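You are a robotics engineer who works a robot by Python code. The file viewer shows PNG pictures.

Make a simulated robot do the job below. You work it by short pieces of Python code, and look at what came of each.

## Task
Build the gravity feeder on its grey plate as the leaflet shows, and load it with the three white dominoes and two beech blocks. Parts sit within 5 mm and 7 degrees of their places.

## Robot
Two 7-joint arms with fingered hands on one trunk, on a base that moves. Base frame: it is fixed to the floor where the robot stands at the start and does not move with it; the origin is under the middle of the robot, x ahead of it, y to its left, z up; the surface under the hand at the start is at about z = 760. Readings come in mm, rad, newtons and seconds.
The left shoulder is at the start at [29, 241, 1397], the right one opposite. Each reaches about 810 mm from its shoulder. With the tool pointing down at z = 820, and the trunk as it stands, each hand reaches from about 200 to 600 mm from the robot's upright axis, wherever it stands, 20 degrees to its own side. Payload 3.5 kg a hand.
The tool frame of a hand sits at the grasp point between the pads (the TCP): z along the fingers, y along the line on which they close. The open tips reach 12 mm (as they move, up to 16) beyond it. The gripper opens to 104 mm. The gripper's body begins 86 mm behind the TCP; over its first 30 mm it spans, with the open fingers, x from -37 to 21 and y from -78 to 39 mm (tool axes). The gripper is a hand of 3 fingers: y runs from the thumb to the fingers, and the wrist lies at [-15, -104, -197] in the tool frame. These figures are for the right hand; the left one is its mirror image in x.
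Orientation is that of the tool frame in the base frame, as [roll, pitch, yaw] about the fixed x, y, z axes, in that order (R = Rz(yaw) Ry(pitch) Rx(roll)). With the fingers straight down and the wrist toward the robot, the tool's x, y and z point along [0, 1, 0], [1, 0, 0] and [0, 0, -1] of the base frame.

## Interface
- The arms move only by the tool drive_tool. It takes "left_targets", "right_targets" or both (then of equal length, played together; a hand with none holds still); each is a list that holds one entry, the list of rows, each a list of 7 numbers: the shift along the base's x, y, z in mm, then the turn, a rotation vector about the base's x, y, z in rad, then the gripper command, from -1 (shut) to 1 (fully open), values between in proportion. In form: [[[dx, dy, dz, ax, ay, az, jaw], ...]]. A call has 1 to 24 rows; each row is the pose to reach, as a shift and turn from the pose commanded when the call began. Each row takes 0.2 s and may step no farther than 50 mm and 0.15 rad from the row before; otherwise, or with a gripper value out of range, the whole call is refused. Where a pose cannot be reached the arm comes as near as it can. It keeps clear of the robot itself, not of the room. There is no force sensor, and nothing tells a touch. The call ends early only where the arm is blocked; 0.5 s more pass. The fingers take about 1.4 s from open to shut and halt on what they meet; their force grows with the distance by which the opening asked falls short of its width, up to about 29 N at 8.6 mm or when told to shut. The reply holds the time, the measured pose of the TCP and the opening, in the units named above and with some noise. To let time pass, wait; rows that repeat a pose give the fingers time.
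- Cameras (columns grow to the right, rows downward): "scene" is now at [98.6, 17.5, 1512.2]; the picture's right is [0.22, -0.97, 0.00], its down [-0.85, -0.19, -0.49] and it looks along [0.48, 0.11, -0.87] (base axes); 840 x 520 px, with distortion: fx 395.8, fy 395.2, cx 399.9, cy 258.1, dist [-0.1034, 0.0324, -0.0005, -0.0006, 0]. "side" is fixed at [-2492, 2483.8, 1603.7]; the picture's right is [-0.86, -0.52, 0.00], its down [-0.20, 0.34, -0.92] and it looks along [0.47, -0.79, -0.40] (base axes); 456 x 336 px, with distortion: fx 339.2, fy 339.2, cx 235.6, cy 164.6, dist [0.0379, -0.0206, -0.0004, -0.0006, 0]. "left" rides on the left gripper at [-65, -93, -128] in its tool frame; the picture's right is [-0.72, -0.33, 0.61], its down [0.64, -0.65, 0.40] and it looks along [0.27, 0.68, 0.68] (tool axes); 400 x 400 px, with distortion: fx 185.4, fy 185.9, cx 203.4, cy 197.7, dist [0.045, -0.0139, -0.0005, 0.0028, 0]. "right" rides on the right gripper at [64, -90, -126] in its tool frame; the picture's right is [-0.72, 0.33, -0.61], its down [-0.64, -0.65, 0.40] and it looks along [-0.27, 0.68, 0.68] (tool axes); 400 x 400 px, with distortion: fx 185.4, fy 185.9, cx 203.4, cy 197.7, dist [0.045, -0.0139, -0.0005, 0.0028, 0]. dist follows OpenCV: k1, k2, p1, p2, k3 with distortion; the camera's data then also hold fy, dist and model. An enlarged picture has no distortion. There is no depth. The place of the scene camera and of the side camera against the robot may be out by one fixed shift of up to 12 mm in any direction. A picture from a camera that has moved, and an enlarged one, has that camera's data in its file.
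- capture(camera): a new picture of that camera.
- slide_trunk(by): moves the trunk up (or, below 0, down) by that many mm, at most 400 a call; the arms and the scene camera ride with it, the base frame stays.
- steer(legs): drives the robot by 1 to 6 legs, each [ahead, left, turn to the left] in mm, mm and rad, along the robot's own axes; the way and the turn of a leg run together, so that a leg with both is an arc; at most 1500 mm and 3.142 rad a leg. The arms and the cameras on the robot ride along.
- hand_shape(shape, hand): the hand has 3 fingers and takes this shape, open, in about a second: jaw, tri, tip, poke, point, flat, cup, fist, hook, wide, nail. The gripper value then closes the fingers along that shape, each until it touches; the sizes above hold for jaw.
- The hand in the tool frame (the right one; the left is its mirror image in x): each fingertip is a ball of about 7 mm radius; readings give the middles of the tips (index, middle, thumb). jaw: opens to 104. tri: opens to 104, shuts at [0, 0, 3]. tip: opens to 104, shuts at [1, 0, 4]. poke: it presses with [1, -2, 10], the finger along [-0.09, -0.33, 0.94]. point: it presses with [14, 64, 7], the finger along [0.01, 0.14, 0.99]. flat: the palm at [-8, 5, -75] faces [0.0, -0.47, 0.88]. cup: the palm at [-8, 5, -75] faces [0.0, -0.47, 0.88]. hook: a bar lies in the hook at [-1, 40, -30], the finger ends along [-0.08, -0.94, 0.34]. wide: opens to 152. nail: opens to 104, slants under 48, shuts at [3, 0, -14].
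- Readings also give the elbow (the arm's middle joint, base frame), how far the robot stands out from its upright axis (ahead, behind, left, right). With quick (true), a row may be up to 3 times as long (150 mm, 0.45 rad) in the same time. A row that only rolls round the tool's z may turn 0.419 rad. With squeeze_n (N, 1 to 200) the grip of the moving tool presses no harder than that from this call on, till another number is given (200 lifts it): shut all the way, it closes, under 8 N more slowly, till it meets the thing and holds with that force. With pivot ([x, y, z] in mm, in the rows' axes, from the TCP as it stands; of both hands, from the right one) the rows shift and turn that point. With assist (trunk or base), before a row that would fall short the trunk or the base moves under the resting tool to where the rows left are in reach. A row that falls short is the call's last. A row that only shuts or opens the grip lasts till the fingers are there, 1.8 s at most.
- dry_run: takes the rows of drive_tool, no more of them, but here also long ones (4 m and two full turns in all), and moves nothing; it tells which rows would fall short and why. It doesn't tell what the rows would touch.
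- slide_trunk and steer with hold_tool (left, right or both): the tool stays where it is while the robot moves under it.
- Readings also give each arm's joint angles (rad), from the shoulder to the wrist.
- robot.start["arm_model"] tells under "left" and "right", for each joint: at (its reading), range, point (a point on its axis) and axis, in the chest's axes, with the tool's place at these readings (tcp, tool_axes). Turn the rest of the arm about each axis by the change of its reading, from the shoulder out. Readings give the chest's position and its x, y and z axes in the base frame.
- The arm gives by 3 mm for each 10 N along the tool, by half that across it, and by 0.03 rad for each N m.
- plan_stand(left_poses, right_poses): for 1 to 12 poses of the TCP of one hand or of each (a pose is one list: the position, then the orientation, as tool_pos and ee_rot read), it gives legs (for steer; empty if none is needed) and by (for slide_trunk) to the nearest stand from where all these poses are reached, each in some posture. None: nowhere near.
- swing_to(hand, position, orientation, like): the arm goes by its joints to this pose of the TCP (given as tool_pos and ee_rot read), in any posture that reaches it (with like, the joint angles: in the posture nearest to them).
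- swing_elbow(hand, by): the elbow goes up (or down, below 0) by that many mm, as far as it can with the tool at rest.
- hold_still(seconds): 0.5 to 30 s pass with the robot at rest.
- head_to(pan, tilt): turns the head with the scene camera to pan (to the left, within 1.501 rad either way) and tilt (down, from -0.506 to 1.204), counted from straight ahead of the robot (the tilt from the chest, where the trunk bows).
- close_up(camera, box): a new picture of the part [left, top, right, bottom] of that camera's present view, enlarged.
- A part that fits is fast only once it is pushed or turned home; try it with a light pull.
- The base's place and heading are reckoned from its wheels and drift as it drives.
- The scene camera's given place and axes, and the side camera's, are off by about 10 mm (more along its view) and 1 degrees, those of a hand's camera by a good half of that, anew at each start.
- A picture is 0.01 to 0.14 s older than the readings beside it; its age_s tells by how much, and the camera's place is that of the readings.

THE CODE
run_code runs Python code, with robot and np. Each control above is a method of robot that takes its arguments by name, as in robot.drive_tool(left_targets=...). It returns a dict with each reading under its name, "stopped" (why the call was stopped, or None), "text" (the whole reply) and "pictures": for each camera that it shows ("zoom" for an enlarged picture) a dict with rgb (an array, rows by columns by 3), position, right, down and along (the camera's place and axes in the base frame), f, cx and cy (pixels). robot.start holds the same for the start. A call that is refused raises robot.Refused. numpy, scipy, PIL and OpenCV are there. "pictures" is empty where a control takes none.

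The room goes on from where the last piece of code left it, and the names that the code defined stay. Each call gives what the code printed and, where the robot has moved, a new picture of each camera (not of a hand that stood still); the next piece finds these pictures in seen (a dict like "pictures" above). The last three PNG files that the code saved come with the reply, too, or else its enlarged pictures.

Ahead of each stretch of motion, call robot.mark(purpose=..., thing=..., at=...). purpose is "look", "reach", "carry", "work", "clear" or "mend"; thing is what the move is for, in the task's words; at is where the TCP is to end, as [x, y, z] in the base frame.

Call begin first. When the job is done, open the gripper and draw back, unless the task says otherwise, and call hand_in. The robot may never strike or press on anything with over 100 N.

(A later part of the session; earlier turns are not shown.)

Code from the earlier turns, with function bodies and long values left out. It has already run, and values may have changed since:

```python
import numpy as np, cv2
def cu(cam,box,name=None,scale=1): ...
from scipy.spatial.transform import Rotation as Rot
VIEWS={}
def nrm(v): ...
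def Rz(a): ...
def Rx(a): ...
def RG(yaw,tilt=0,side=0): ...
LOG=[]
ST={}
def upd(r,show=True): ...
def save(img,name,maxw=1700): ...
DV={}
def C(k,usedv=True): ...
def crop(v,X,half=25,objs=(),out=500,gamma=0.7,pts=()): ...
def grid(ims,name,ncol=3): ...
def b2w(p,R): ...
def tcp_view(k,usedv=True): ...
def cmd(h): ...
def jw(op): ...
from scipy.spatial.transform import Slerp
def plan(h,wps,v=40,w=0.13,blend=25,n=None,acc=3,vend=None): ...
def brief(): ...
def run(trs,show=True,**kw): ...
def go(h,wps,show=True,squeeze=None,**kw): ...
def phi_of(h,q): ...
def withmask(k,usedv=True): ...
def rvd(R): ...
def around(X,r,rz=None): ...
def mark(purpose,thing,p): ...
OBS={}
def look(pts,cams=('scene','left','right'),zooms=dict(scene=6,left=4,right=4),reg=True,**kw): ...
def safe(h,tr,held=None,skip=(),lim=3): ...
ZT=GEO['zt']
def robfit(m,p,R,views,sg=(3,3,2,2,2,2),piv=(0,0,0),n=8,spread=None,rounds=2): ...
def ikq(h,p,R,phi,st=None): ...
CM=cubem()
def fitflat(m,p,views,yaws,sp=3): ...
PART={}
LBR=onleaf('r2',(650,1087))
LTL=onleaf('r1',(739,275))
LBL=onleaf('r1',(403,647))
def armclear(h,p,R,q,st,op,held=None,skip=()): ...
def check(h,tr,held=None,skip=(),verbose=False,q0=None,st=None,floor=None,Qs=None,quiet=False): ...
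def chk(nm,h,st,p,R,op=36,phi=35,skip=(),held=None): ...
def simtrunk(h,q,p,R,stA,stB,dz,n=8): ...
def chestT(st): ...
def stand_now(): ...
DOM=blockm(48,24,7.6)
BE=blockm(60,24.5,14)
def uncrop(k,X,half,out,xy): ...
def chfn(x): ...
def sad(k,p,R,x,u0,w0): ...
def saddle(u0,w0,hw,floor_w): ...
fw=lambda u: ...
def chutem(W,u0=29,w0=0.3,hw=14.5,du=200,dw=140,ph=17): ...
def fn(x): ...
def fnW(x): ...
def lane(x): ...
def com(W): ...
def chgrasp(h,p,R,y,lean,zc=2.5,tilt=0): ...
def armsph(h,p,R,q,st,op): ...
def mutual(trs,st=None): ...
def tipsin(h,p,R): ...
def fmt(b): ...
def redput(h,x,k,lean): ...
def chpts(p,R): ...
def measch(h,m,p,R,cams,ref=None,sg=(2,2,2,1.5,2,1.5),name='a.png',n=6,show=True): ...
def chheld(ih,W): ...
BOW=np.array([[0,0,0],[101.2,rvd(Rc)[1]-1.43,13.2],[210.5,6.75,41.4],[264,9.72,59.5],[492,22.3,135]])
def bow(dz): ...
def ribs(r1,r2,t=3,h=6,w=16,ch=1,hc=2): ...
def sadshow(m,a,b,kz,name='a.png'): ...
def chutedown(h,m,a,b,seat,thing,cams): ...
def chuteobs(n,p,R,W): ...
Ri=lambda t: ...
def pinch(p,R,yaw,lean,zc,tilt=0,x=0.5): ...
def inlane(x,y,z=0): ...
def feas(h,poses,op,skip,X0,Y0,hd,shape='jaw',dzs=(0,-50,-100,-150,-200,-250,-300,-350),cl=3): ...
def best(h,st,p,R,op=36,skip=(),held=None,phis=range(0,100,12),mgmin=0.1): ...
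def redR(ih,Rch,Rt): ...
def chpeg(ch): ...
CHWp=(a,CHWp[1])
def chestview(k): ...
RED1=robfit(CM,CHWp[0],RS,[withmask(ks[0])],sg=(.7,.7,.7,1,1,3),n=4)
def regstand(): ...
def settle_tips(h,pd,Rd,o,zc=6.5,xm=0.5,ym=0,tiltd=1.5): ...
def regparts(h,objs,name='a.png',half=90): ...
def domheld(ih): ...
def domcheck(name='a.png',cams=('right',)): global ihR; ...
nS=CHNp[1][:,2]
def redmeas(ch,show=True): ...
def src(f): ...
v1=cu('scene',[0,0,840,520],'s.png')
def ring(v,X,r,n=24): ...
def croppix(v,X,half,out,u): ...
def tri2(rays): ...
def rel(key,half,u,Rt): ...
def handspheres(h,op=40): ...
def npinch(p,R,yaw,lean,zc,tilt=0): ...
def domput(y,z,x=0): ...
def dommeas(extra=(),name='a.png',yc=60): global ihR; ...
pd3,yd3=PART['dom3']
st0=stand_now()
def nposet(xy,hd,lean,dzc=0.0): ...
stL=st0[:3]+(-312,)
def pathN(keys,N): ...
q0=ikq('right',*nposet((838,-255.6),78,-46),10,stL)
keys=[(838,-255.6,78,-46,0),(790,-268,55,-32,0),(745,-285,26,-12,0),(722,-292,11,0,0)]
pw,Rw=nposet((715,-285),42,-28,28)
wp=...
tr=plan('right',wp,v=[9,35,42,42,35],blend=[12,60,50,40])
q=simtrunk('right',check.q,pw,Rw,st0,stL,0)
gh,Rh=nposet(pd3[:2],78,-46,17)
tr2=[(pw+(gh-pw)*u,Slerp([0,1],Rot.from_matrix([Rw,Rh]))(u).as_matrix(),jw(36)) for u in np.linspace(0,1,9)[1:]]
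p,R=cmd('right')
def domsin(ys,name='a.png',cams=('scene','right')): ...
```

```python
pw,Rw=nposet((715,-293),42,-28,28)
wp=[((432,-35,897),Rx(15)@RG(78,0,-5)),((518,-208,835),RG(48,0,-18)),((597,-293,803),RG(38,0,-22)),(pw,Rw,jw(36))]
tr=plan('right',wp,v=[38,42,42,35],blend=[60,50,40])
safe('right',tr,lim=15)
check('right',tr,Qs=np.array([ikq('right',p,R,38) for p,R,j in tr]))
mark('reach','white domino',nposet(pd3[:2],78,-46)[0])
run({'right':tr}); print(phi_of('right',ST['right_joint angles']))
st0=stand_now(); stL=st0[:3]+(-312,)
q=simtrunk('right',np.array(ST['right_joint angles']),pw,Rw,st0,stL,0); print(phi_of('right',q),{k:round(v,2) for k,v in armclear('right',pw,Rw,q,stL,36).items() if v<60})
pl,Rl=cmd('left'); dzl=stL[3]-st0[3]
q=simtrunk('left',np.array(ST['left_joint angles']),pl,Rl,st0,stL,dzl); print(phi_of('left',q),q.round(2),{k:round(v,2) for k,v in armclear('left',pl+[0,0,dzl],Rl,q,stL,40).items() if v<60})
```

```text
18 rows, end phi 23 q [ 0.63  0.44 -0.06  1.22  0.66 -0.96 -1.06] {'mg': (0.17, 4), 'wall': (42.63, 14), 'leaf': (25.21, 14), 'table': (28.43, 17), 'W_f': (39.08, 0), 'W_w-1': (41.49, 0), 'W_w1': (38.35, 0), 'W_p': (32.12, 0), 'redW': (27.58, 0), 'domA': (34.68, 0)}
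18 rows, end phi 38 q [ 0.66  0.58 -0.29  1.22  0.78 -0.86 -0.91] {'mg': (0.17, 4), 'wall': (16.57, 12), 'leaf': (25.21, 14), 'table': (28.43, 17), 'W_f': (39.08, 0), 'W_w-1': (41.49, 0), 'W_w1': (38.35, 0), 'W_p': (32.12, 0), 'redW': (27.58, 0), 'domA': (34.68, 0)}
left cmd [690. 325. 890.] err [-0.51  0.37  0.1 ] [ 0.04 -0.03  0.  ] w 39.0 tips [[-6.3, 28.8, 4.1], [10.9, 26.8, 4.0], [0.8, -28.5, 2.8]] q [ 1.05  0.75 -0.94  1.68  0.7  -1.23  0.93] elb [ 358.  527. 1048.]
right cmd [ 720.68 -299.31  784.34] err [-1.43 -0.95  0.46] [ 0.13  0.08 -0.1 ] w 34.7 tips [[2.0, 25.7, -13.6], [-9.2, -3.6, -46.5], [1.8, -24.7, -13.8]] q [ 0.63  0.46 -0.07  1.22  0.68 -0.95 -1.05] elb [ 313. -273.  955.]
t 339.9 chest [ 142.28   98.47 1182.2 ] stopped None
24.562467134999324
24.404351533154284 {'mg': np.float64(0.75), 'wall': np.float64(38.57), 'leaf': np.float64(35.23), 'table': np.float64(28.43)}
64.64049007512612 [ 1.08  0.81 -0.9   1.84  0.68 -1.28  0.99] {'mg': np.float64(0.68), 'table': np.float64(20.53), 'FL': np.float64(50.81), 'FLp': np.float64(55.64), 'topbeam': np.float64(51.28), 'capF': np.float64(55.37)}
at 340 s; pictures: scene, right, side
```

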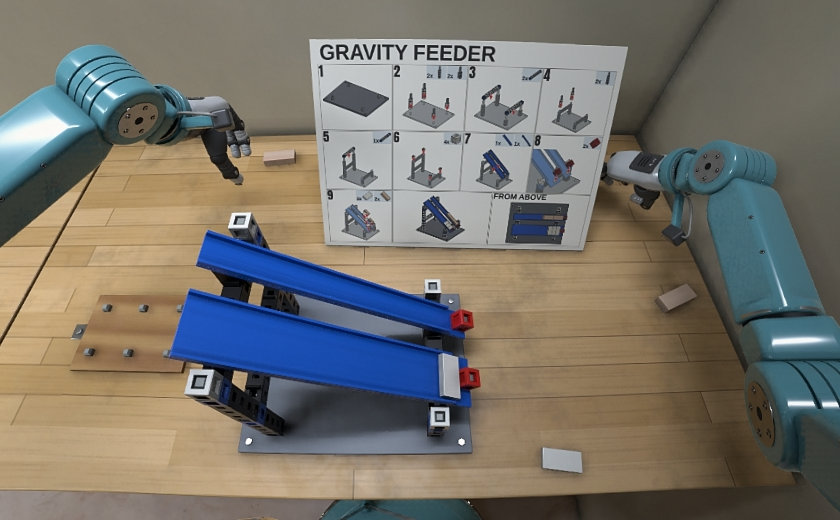

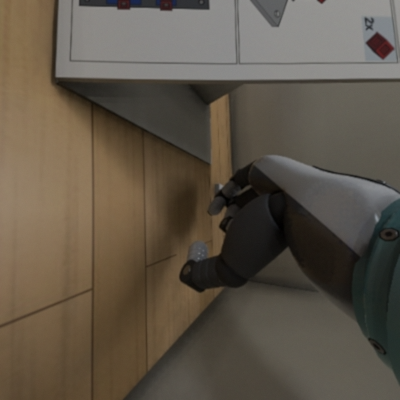

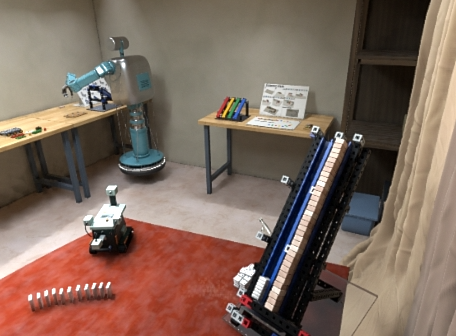

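```python
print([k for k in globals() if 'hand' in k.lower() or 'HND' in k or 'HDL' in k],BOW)
v2=cu('side',[60,30,180,130],'t.png',2)
for dz in (-215,-280,-300,-312):
    st=st0[:3]+(dz,); c,Rc=chestT(st)
    P=np.array([CHWp[0]+CHWp[1]@[x,305,7] for x in(-29,29)]+[OBS['capN']['c']+[-10,b_,10] for b_ in(-10,10)])
    print(dz,c.round(),((P-c)@Rc).round().tolist())
```

```text
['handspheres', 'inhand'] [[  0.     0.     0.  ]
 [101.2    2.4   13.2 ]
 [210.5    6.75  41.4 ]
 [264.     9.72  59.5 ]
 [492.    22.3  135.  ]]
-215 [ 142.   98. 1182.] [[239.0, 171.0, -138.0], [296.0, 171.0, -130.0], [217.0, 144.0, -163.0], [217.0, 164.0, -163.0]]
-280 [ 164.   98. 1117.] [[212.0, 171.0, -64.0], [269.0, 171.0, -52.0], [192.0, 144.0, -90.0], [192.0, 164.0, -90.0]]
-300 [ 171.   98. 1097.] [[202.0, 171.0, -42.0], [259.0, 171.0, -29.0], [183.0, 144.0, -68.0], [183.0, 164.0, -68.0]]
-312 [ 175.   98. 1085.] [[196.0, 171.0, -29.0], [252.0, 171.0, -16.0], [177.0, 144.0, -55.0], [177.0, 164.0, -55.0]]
at 340 s; pictures: t.png
```

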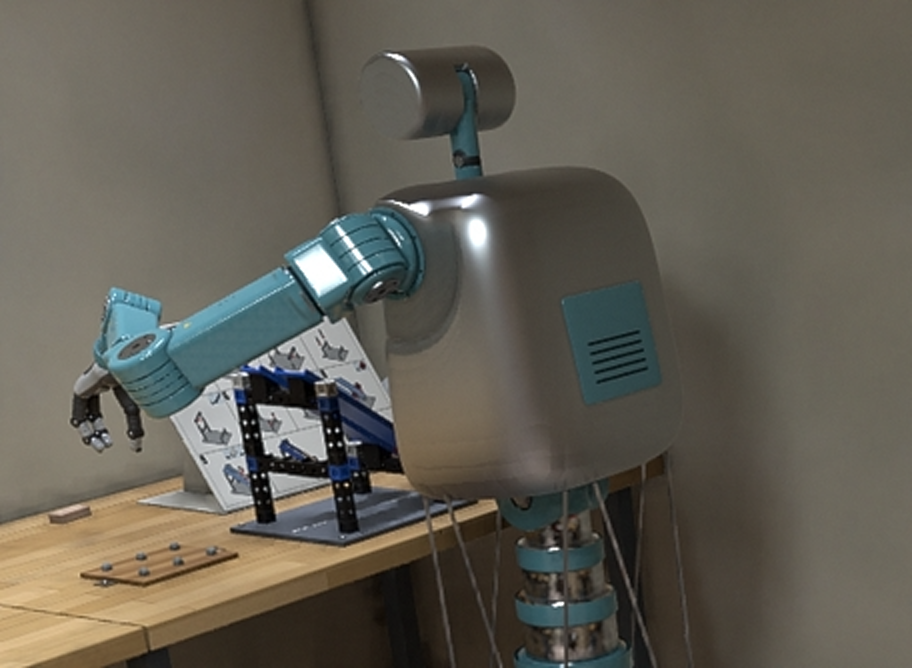

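```python
print([(r['time_s'],round(r['chest position'][2]-1397)) for r in LOG if 265<r['time_s']<305])
kk=[k for k in VIEWS if k.startswith('rw')][-4:]; print(kk)
ims=[]
for k in ['rw428','rw436']:
    v=C(k); ims.append(cv2.resize(v['rgb'],(850,850))); print(v['rgb'].shape)
kk=[k for k in VIEWS if k.startswith('sw') and VIEWS[k]['st']['chest position'][2]<1110]; print(kk)
grid(ims,'a.png',2)
if kk: save(VIEWS[kk[-1]]['rgb'],'b.png',1400)
```

```text
[(265.8, -101), (267.2, -100), (268.1, -100), (271.8, -294), (290.6, -295), (292.5, -294), (294.8, -295), (296.1, -295), (298.8, -297), (302.2, -102), (303.1, -102)]
['rw424', 'rw428', 'rw432', 'rw436']
(1094, 1094, 3)
(1094, 1094, 3)
['sw357', 'sw360', 'sw367']
at 340 s; pictures: a.png, b.png
```

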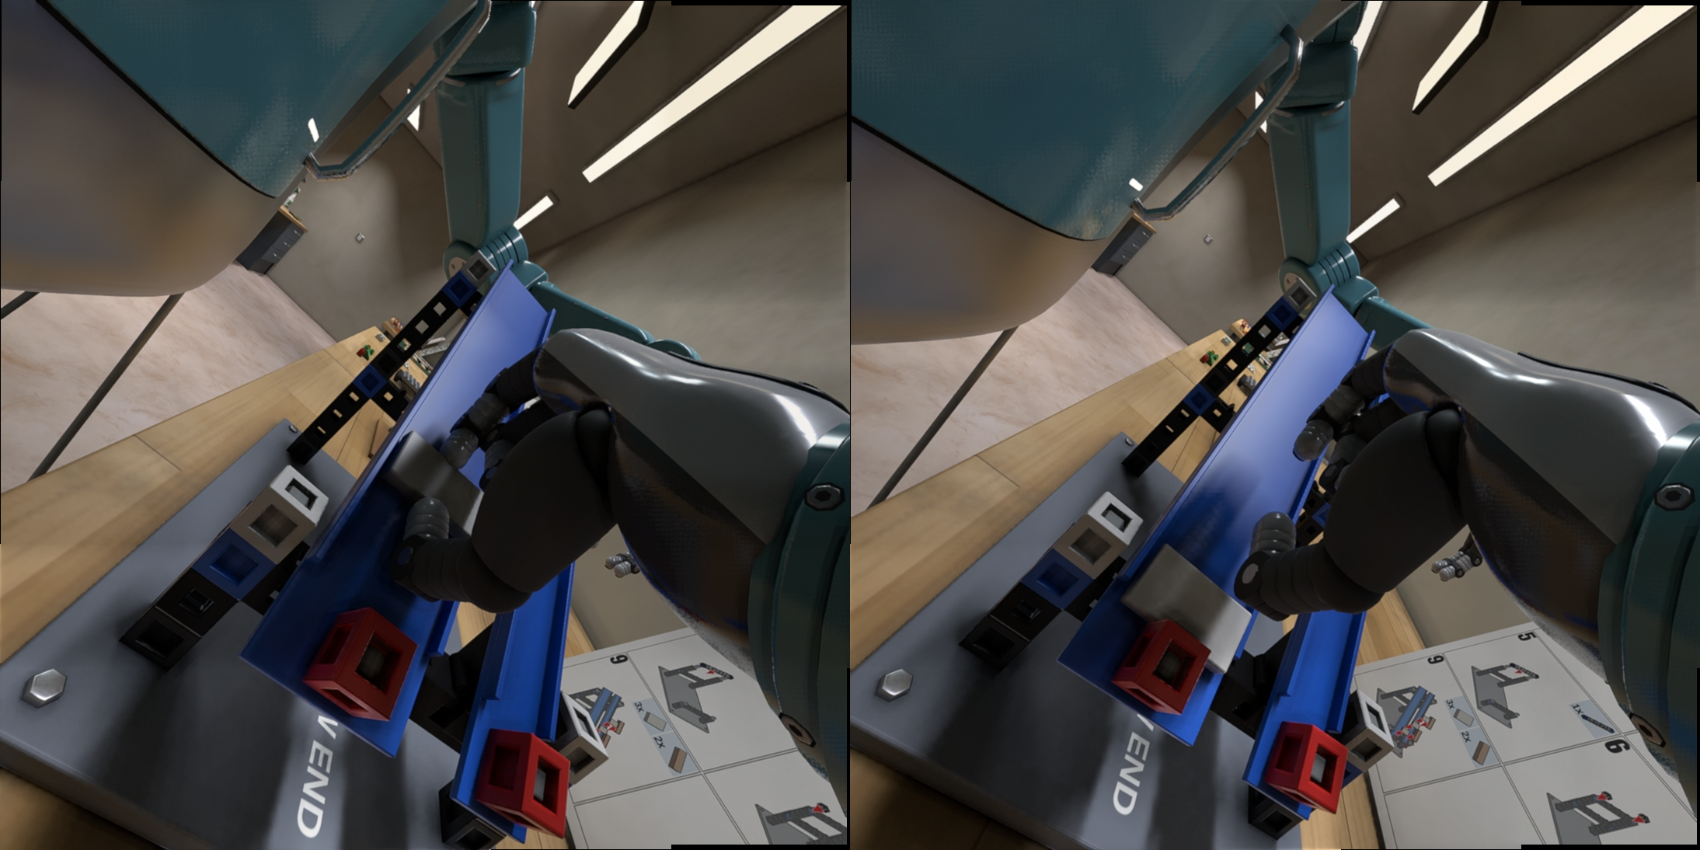

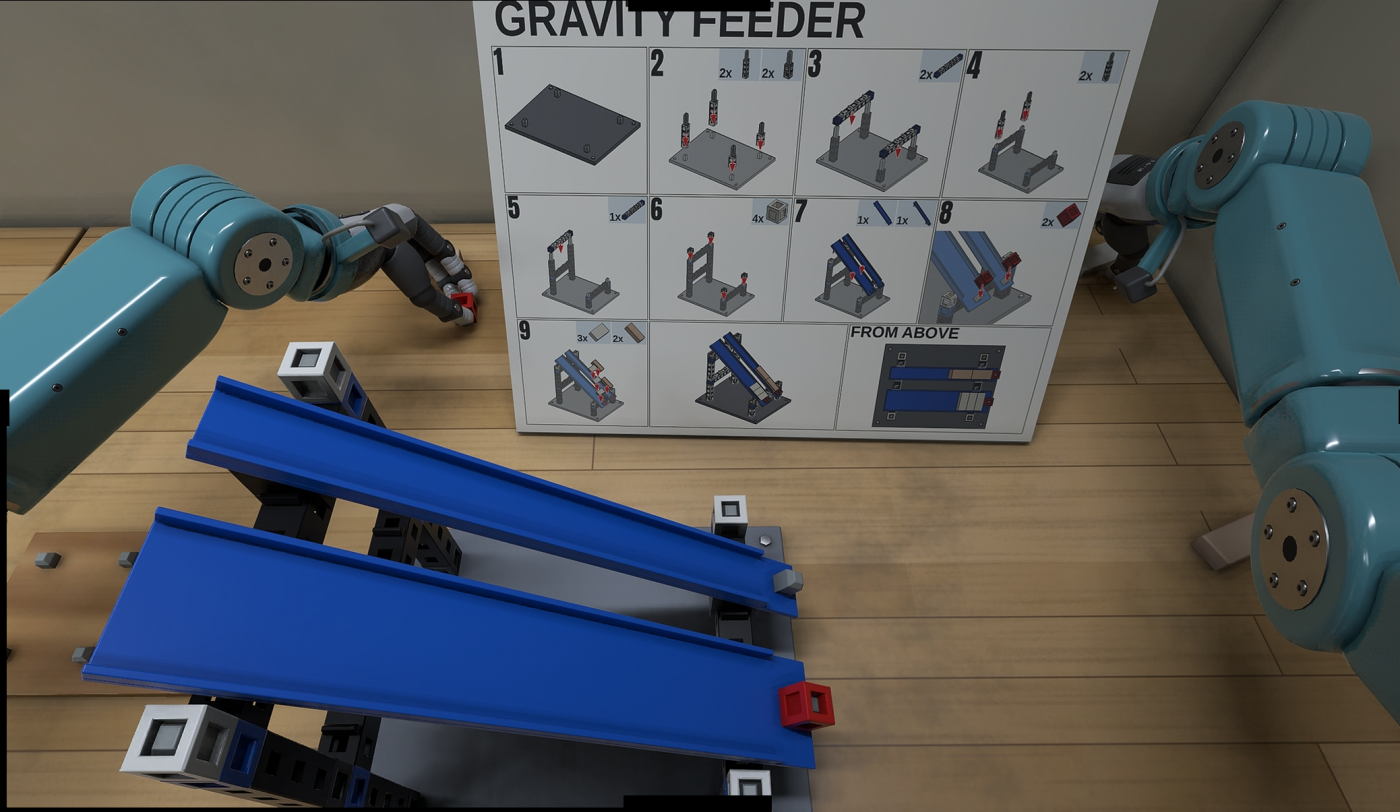

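```python
def ray(v,q): return np.array(v['position']),nrm(np.array(v['along'])+np.array(v['right'])*(q[0]-v['cx'])/v['f']+np.array(v['down'])*(q[1]-v['cy'])/v['f'])
lg=[r for r in LOG if r['time_s']==307.9][0]
o,d=ray(v1,(243,478)); Rb_=np.array(lg['chest axes']).T; r1=(Rb_.T@(o-np.array(lg['chest position'])),Rb_.T@d)
v=C('rw436'); s=VIEWS['rw436']['st']; c,Rc=b2w(np.array(s['chest position']),np.array(s['chest axes']).T)
o,d=ray(v,np.array((1172-850,214))*1094/850); r2=(Rc.T@(o-c),Rc.T@d)
X,e=tri2([r1,r2]); print(X,e)
o,d=ray(v,np.array((1297-850,62))*1094/850); o,d=Rc.T@(o-c),Rc.T@d; print(o+d*(X[1]-o[1])/d[1])
```

```text
[ 126.3   125.26 -215.32] [np.float64(2.78), np.float64(2.78)]
[105.63 125.26 -87.44]
at 340 s; pictures: none, as the robot has not moved
```

```python
upd(robot.slide_trunk(by=-96,hold_tool='both'),False); brief(); print(stand_now(),[round(phi_of(h,ST[h+'_joint angles'])) for h in('left','right')])
gh,Rh=nposet(pd3[:2],78,-46,18)
trR=plan('right',[(gh,Rh,jw(38))],v=25); check('right',trR)
pb2,yb2=PART['be2']
gb,Rb=pinch(pb2,np.eye(3),yb2,-6,10,x=2.5*0)
print(gb, ST['left_fingertips'])
trL=plan('left',[(gb+[-25,0,45],Rb,jw(40)),(gb+[0,0,24],Rb,jw(40))],v=[30,15],blend=15); check('left',trL)
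chk('be2','left',stand_now(),gb,Rb,40,60,skip=('be2',))
```

```text
left cmd [690. 325. 890.] err [-0.94  0.93 -0.3 ] [ 0.04 -0.03  0.  ] w 39.0 tips [[-6.3, 28.8, 4.1], [10.9, 26.8, 4.0], [0.8, -28.5, 2.8]] q [ 1.26  0.81 -0.84  1.9   0.83 -1.49  0.96] elb [397. 544. 985.]
right cmd [ 720.68 -299.31  784.34] err [-1.31 -0.86  0.96] [ 0.2   0.01 -0.11] w 34.7 tips [[2.0, 25.7, -13.6], [-9.2, -3.6, -46.5], [1.8, -24.7, -13.8]] q [ 0.69  0.54  0.01  1.6   0.67 -1.26 -0.88] elb [ 331. -295.  863.]
t 342.0 chest [ 175.6    99.65 1087.4 ] stopped None
(92.0, 100.1, -0.28, -309.6) [62, 23]
8 rows, end phi 17 q [ 1.15  0.41 -0.13  0.72  1.16 -1.02 -2.09] {'reach': (17.67, 7), 'mg': (0.68, 7), 'wall': (20.58, 7), 'leaf': (35.19, 0), 'table': (18.17, 7), 'dom3': (13.4, 5)}
[829.89 320.37 773.26] [[-6.3, 28.8, 4.1], [10.9, 26.8, 4.0], [0.8, -28.5, 2.8]]
9 rows, end phi 58 q [ 1.36  0.43 -0.95  1.02  0.73 -1.09  0.62] {'mg': (0.54, 0), 'leaf': (23.14, 8), 'back': (18.79, 8), 'table': (25.35, 8), 'be2': (16.55, 8)}
be2        [ 1.34  0.42 -0.99  0.98  0.74 -1.03  0.63] {'reach': 42, 'mg': np.float64(0.82), 'leaf': 23, 'back': 19, 'table': 1}
at 342 s; pictures: scene, side
```

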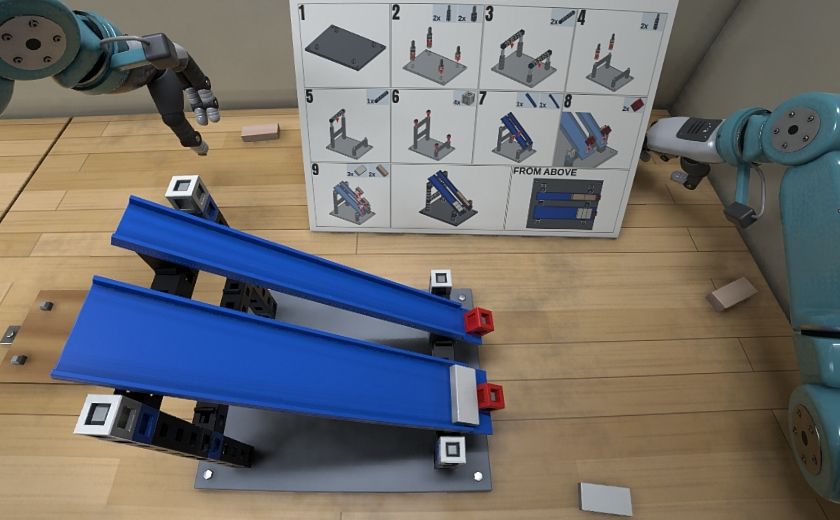

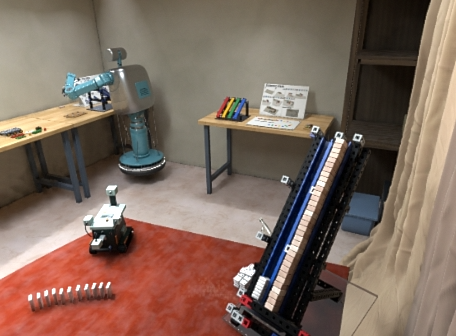

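```python
gb,Rb=pinch(pb2,np.eye(3),yb2,-7,10.5,x=1.5)
trL=plan('left',[(gb+[-25,0,45],Rb,jw(40)),(gb+[0,0,22],Rb,jw(40))],v=[30,15],blend=15)
trR=plan('right',[(gh,Rh,jw(38))],v=25,n=len(trL))
safe('left',trL,lim=10); safe('right',trR,lim=10)
mark('reach','white domino',gh)
run({'left':trL,'right':trR}); print([round(phi_of(h,ST[h+'_joint angles'])) for h in('left','right')])
kR=look(around(pd3,50,20),('right',))[0]; v=withmask(kR); print(kR in DV,tcp_view(kR)[0]-cmd('right')[0])
pf,yf=fitflat(DOM,pd3,[v],[yd3],sp=2); print(pf,yf); o=tipsin('right',pf,Rz(yf))
ks=look(around(pb2,50,20),('scene','left')); vs=[withmask(k) for k in ks]; print([k in DV for k in ks],tcp_view(ks[1])[0]-cmd('left')[0])
pfb,yfb=fitflat(BE,pb2,vs[1:],[yb2],sp=2); print(pfb,yfb); ob=tipsin('left',pfb,Rz(yfb))
grid([crop(v,pf+[0,0,10],50,[(DOM,pf,Rz(yf))],850,gamma=0.55),crop(vs[1],pfb+[0,0,10],55,[(BE,pfb,Rz(yfb))],850,gamma=0.55)],'a.png',2)
```

```text
9 rows, end phi 58 q [ 1.36  0.43 -0.95  1.02  0.74 -1.08  0.62] {'mg': (0.54, 0), 'leaf': (24.33, 8), 'back': (18.69, 8), 'table': (23.85, 8), 'be2': (15.39, 8)}
9 rows, end phi 17 q [ 1.14  0.41 -0.13  0.72  1.16 -1.02 -2.09] {'reach': (17.67, 8), 'mg': (0.68, 8), 'wall': (20.58, 8), 'leaf': (35.17, 0), 'table': (18.17, 8), 'dom3': (13.5, 6)}
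left cmd [830.03 318.95 795.93] err [0.31 1.01 1.07] [ 0.02 -0.15 -0.04] w 38.5 tips [[-6.7, 26.5, 3.9], [11.7, 26.7, 3.8], [0.8, -28.5, 2.8]] q [ 1.35  0.42 -0.92  1.03  0.73 -1.09  0.61] elb [461. 440. 972.]
right cmd [ 849.68 -258.08  777.31] err [-0.42  0.07  1.59] [ 0.39 -0.21  0.24] w 36.3 tips [[1.6, 25.4, -12.6], [-9.2, -3.6, -46.5], [2.0, -26.1, -13.3]] q [ 1.15  0.42 -0.14  0.72  1.18 -1.02 -2.09] elb [ 427. -261.  936.]
t 344.3 chest [ 175.49   99.56 1087.3 ] stopped None
[56, 17]
pnp failed rw438
False [1.68 1.24 0.61]
[ 842.96 -253.92  759.78] 82.64495359049178
tips in part [[24.2, -0.5, 25.9], [-3.6, 18.6, 57.0], [-27.0, 4.2, 25.8]]
pnp sw440 1742 [ 0.03 -0.01 -0.22  0.01 -0.    0.01] sd [0.12 0.08 0.11] med 0.2
pnp lw442 521 [0.18 1.22 0.8  0.13 0.03 0.1 ] sd [0.2  0.09 0.15] med 0.3
[True, True] [-1.12  0.9   0.18]
[829.57 320.41 759.78] 5.778097849144737
tips in part [[25.8, -7.7, 33.4], [26.0, 10.6, 31.2], [-29.2, 0.1, 33.4]]
at 344 s; pictures: scene, right, left, side, a.png
```

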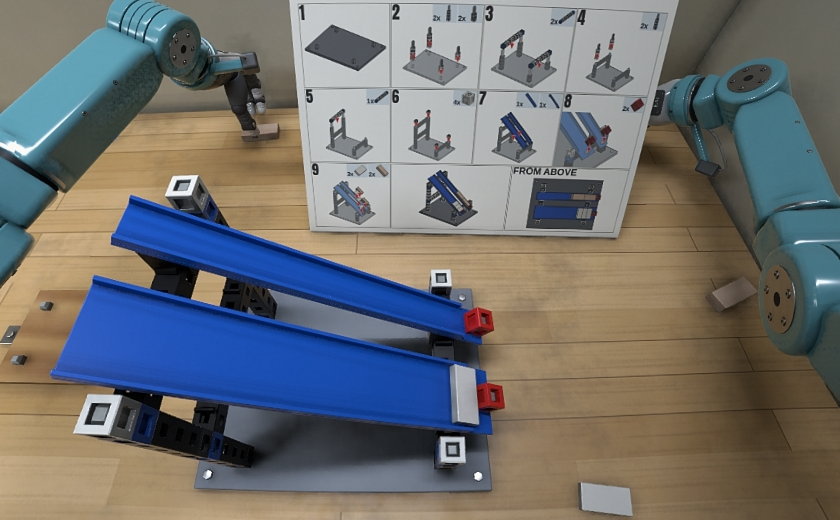

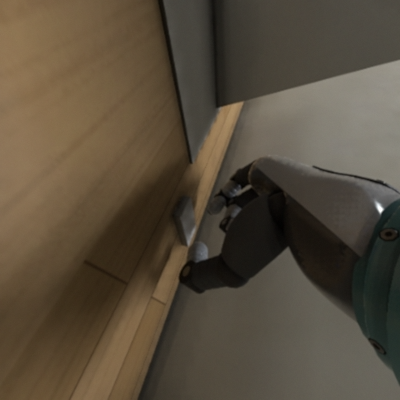

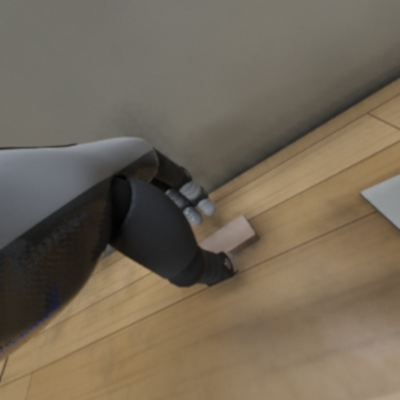

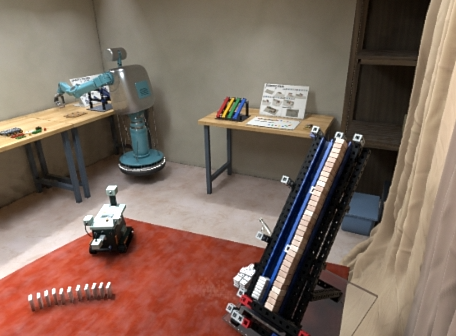

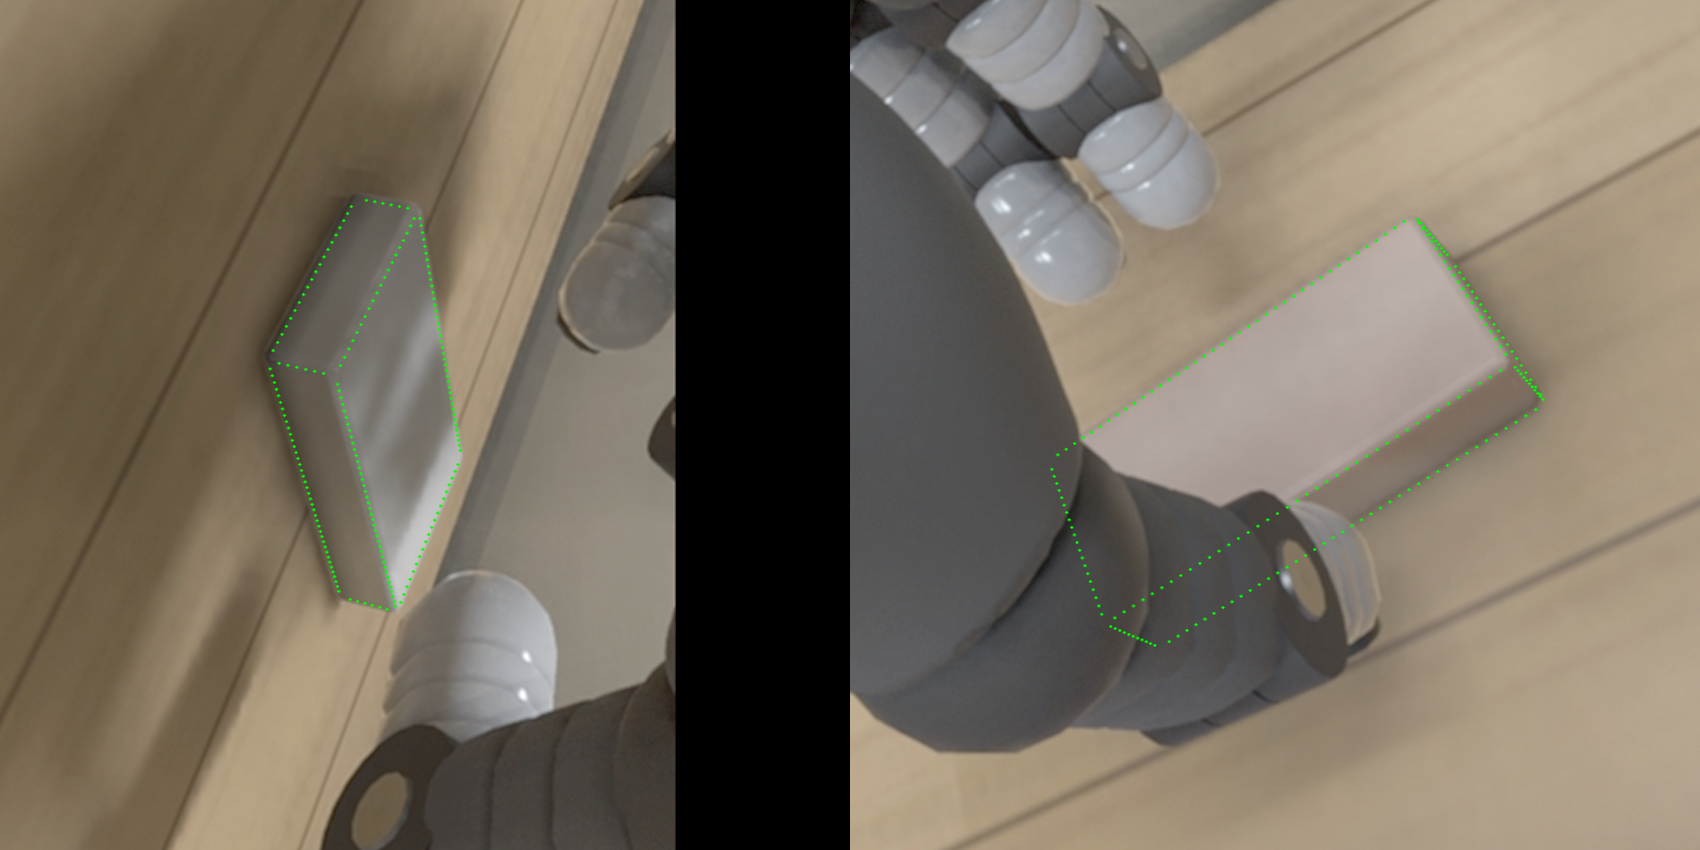

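```python
vv=[C(k) for k in ('rw413','rw417')]
pf,yf=fitflat(DOM,pd3,vv,[yd3],sp=1.5); print(pf,yf,PART['dom3'])
pd3,yd3=(pf+pd3)/2,(yf+yd3)/2
kR=regparts('right',[(DOM,pd3,Rz(yd3))],name='b.png',half=45); o=tipsin('right',pd3,Rz(yd3))
grid([crop(v,pf,40,[(DOM,pf,Rz(yf))],700,gamma=0.55) for v in vv],'a.png',2)
```

```text
[ 838.43 -255.6   759.78] 83.07525833637392 (array([ 838.12, -255.62,  759.78]), np.float64(82.78181048656677))
reg 104 [-0.01  0.34 -1.44] tcp-cmd [ 1.66  1.58 -0.84]
tips in part [[26.8, -5.0, 24.4], [-0.9, 14.2, 55.6], [-24.4, -0.0, 24.3]]
at 344 s; pictures: b.png, a.png
```

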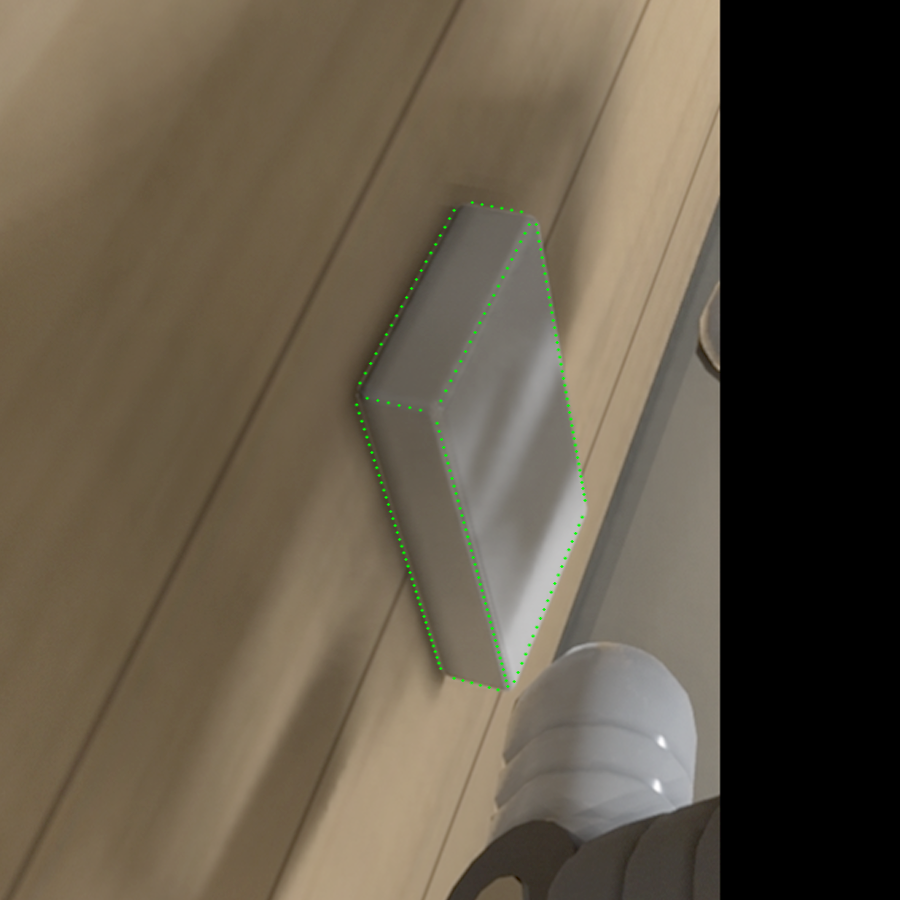

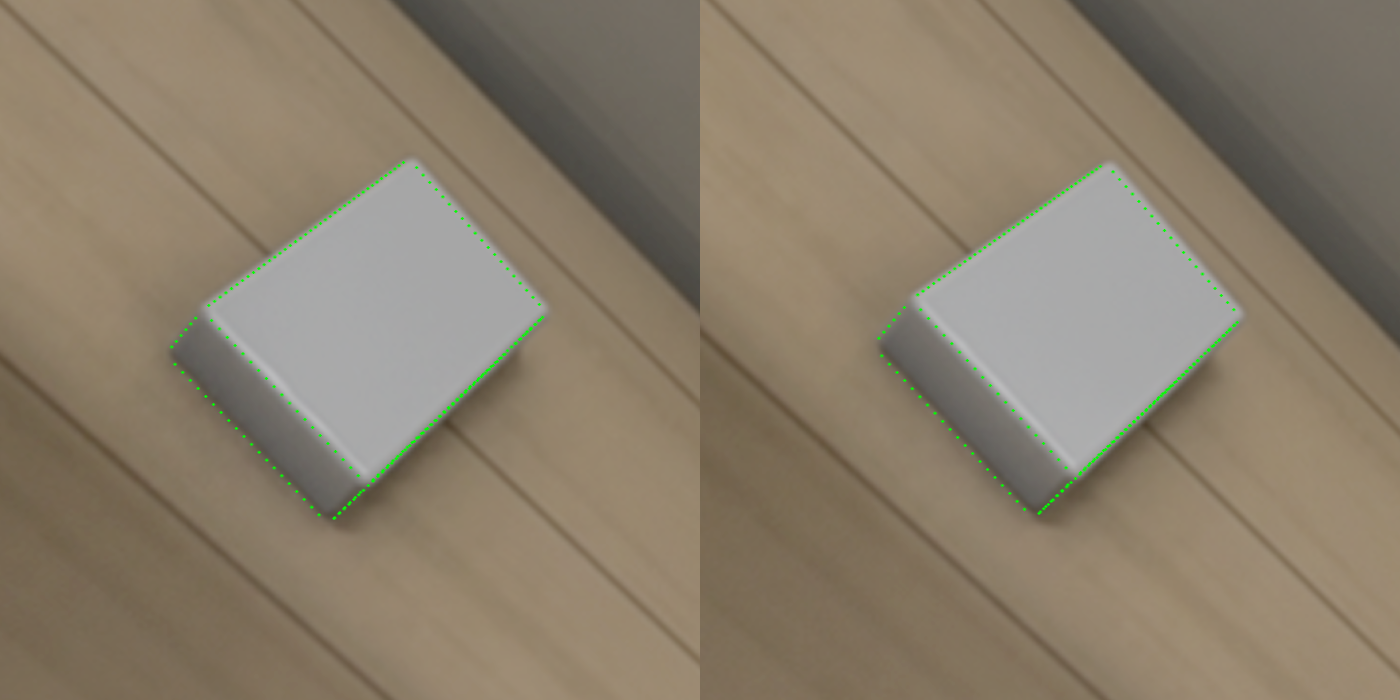

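```python
PART['dom3']=(pd3,yd3); pb2,yb2=pfb,yfb; PART['be2']=(pb2,yb2)
p,R=cmd('right'); g3=p+Rz(yd3)@[-1.2,1.6,-16.6]; R3=R
p,R=cmd('left'); gb=p+Rz(yb2)@[0.3,0,-22.3]; Rb=R
trL=plan('left',[(gb,Rb)],v=6,acc=2); trR=plan('right',[(g3,R3)],v=5,acc=2,n=len(trL))
mark('reach','white domino',g3)
run({'left':trL,'right':trR})
kR=regparts('right',[(DOM,pd3,Rz(yd3))],name='b.png',half=45); o=tipsin('right',pd3,Rz(yd3))
kL=look(around(pb2,50,20),('left',))[0]; print(tcp_view(kL)[0]-cmd('left')[0]); ob=tipsin('left',pb2,Rz(yb2))
grid([crop(C(kR),pd3+[0,0,8],35,[(DOM,pd3,Rz(yd3))],850,gamma=0.5),crop(C(kL),pb2+[0,0,10],50,[(BE,pb2,Rz(yb2))],850,gamma=0.55)],'b.png',2)
```

```text
left cmd [830.33 318.98 773.63] err [-0.42  1.54 -0.63] [ 0.02 -0.15  0.07] w 38.5 tips [[-6.7, 26.5, 3.9], [11.7, 26.7, 3.8], [0.8, -28.5, 2.8]] q [ 1.32  0.41 -0.92  0.99  0.72 -1.03  0.6 ] elb [459. 437. 962.]
right cmd [ 847.95 -259.08  760.71] err [-0.39 -0.43 -0.01] [ 0.39 -0.21  0.13] w 36.3 tips [[1.6, 25.4, -12.6], [-9.2, -3.6, -46.5], [2.0, -26.1, -13.3]] q [ 1.14  0.41 -0.13  0.67  1.2  -0.99 -2.15] elb [ 427. -260.  932.]
t 345.6 chest [ 175.59   99.55 1087.3 ] stopped None
reg 104 [-1.83  1.05 -1.34] tcp-cmd [ 0.43  0.83 -0.85]
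tips in part [[24.7, -2.3, 7.8], [-2.9, 16.9, 39.0], [-26.5, 2.7, 7.7]]
pnp lw446 384 [ 0.35  0.5  -1.43  0.05  0.02  0.04] sd [0.19 0.11 0.14] med 0.32
[-0.91  1.89 -0.05]
tips in part [[26.4, -6.7, 10.8], [26.6, 11.5, 8.7], [-28.6, 1.0, 10.9]]
at 346 s; pictures: scene, right, left, side, b.png
```

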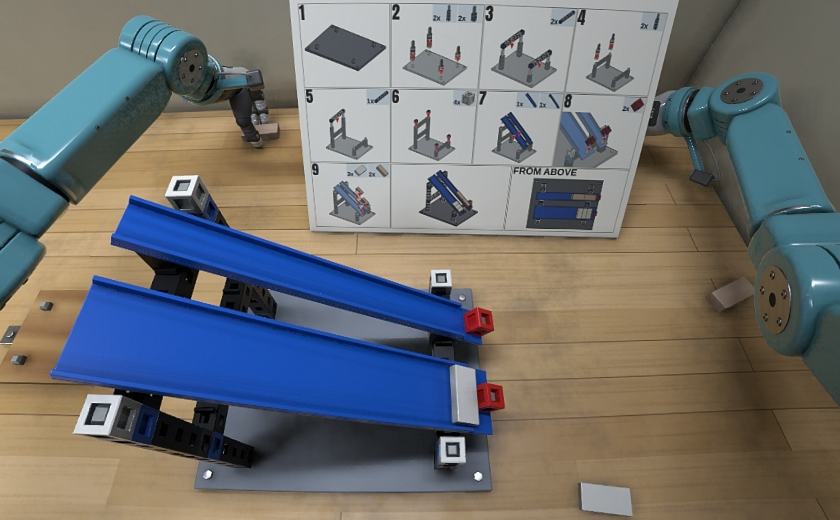

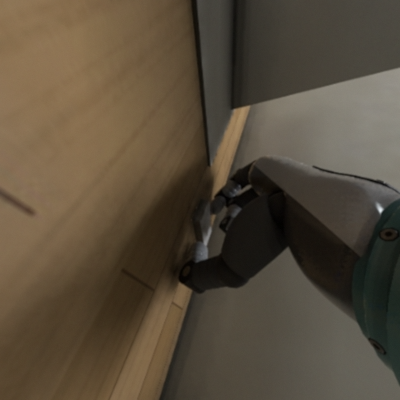

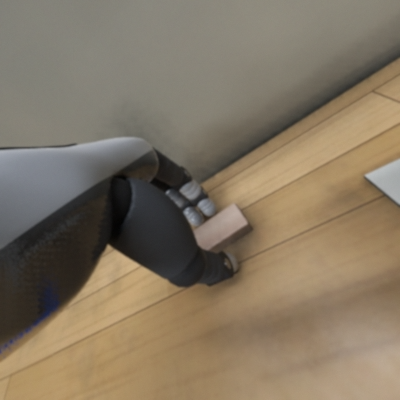

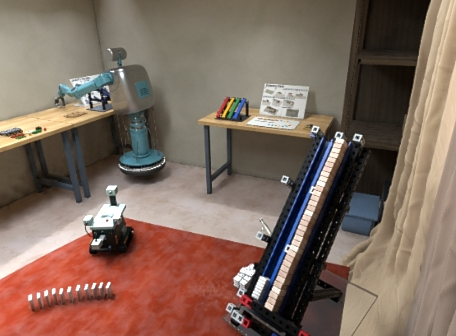

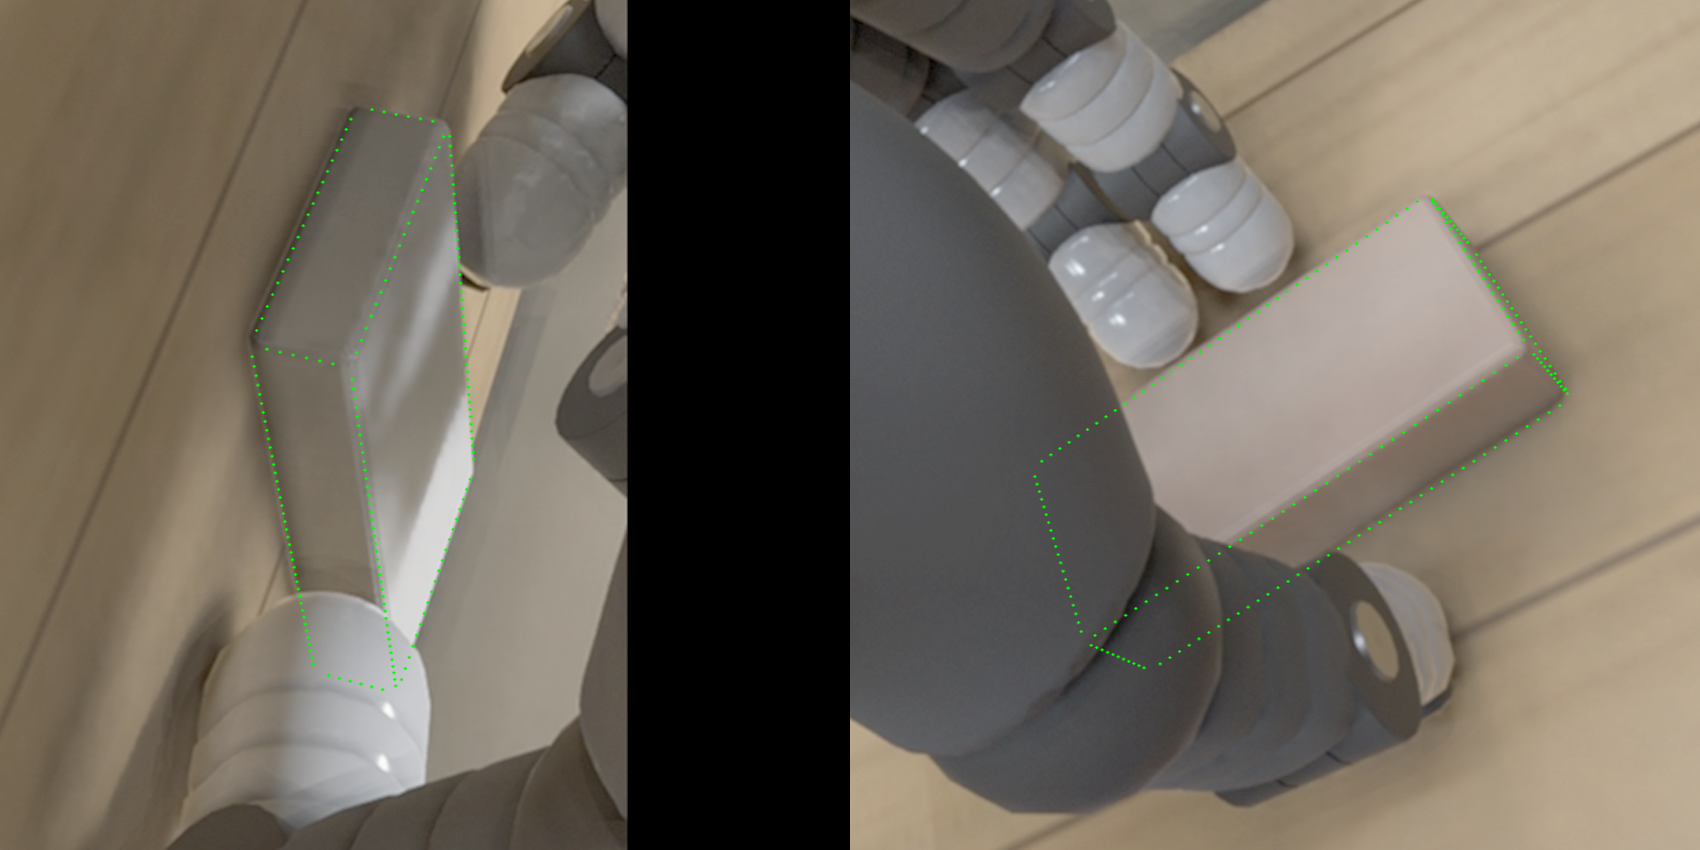

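```python
pl,Rl=cmd('left'); p,R=cmd('right')
run({'left':[(pl+[0,0,0.5],Rl,-1)],'right':[(p,R,-1)]},squeeze_n=5)
kR=look(around(pd3,50,30),('right',),reg=False)[0]; DV[kR]=DV[[k for k in DV if k[0]=='r' and k[1]!='w'][-1]].copy(); v=withmask(kR)
pd,Rd=robfit(DOM,pd3,Rz(yd3),[v],sg=(1.5,1.5,.7,1,2,4),piv=(0,0,4),n=6); print(pd,rvd(Rd)); o=tipsin('right',pd,Rd)
ksL=look(around(pb2,50,20),('scene','left')); vs=[withmask(k) for k in ksL]
pb,Rbb=robfit(BE,pb2,Rz(yb2),vs,sg=(2,1,.7,1,2,3),piv=(0,0,7),n=6); print(pb,rvd(Rbb)); ob=tipsin('left',pb,Rbb)
grid([crop(v,pd3+[0,0,8],35,[(DOM,pd,Rd)],850,gamma=0.5),crop(vs[1],pb2+[0,0,10],50,[(BE,pb,Rbb)],850,gamma=0.55)],'b.png',2)
```

```text
left cmd [830.33 318.98 774.13] err [-0.52  1.55 -1.33] [ 0.02 -0.15  0.07] w 19.1 tips [[-6.0, 15.4, 3.8], [10.9, 17.2, 3.3], [0.0, -19.6, 3.1]] q [ 1.32  0.41 -0.92  0.99  0.71 -1.03  0.6 ] elb [459. 437. 962.]
right cmd [ 847.95 -259.08  760.71] err [-0.57 -0.31 -0.31] [ 0.46 -0.05 -0.  ] w 19.9 tips [[2.4, 17.0, -12.6], [-9.3, -4.6, -52.1], [2.1, -18.7, -15.6]] q [ 1.14  0.41 -0.13  0.67  1.2  -0.99 -2.15] elb [ 427. -260.  932.]
t 347.1 chest [ 175.59   99.55 1087.3 ] stopped None
scores [77, 77, 76, 76, 76, 75, 75, 74, 74, 73]
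[ 838.32 -256.7   759.29] [-0.66 -0.36 79.6 ]
tips in part [[17.6, 0.2, 7.4], [-3.8, 20.6, 43.3], [-18.1, 3.0, 9.4]]
pnp sw449 1710 [ 0.01  0.03 -0.2   0.   -0.01  0.  ] sd [0.12 0.08 0.11] med 0.19
pnp lw451 378 [ 0.21  0.42 -1.44  0.06  0.    0.04] sd [0.2  0.1  0.14] med 0.35
scores [199, 196, 195, 195, 195, 194, 194, 193, 193, 192]
[827.18 320.19 760.32] [-0.22  0.83  2.8 ]
tips in part [[17.7, -5.2, 10.3], [18.7, 11.7, 8.8], [-17.5, -0.8, 9.7]]
at 347 s; pictures: scene, right, left, side, b.png
```

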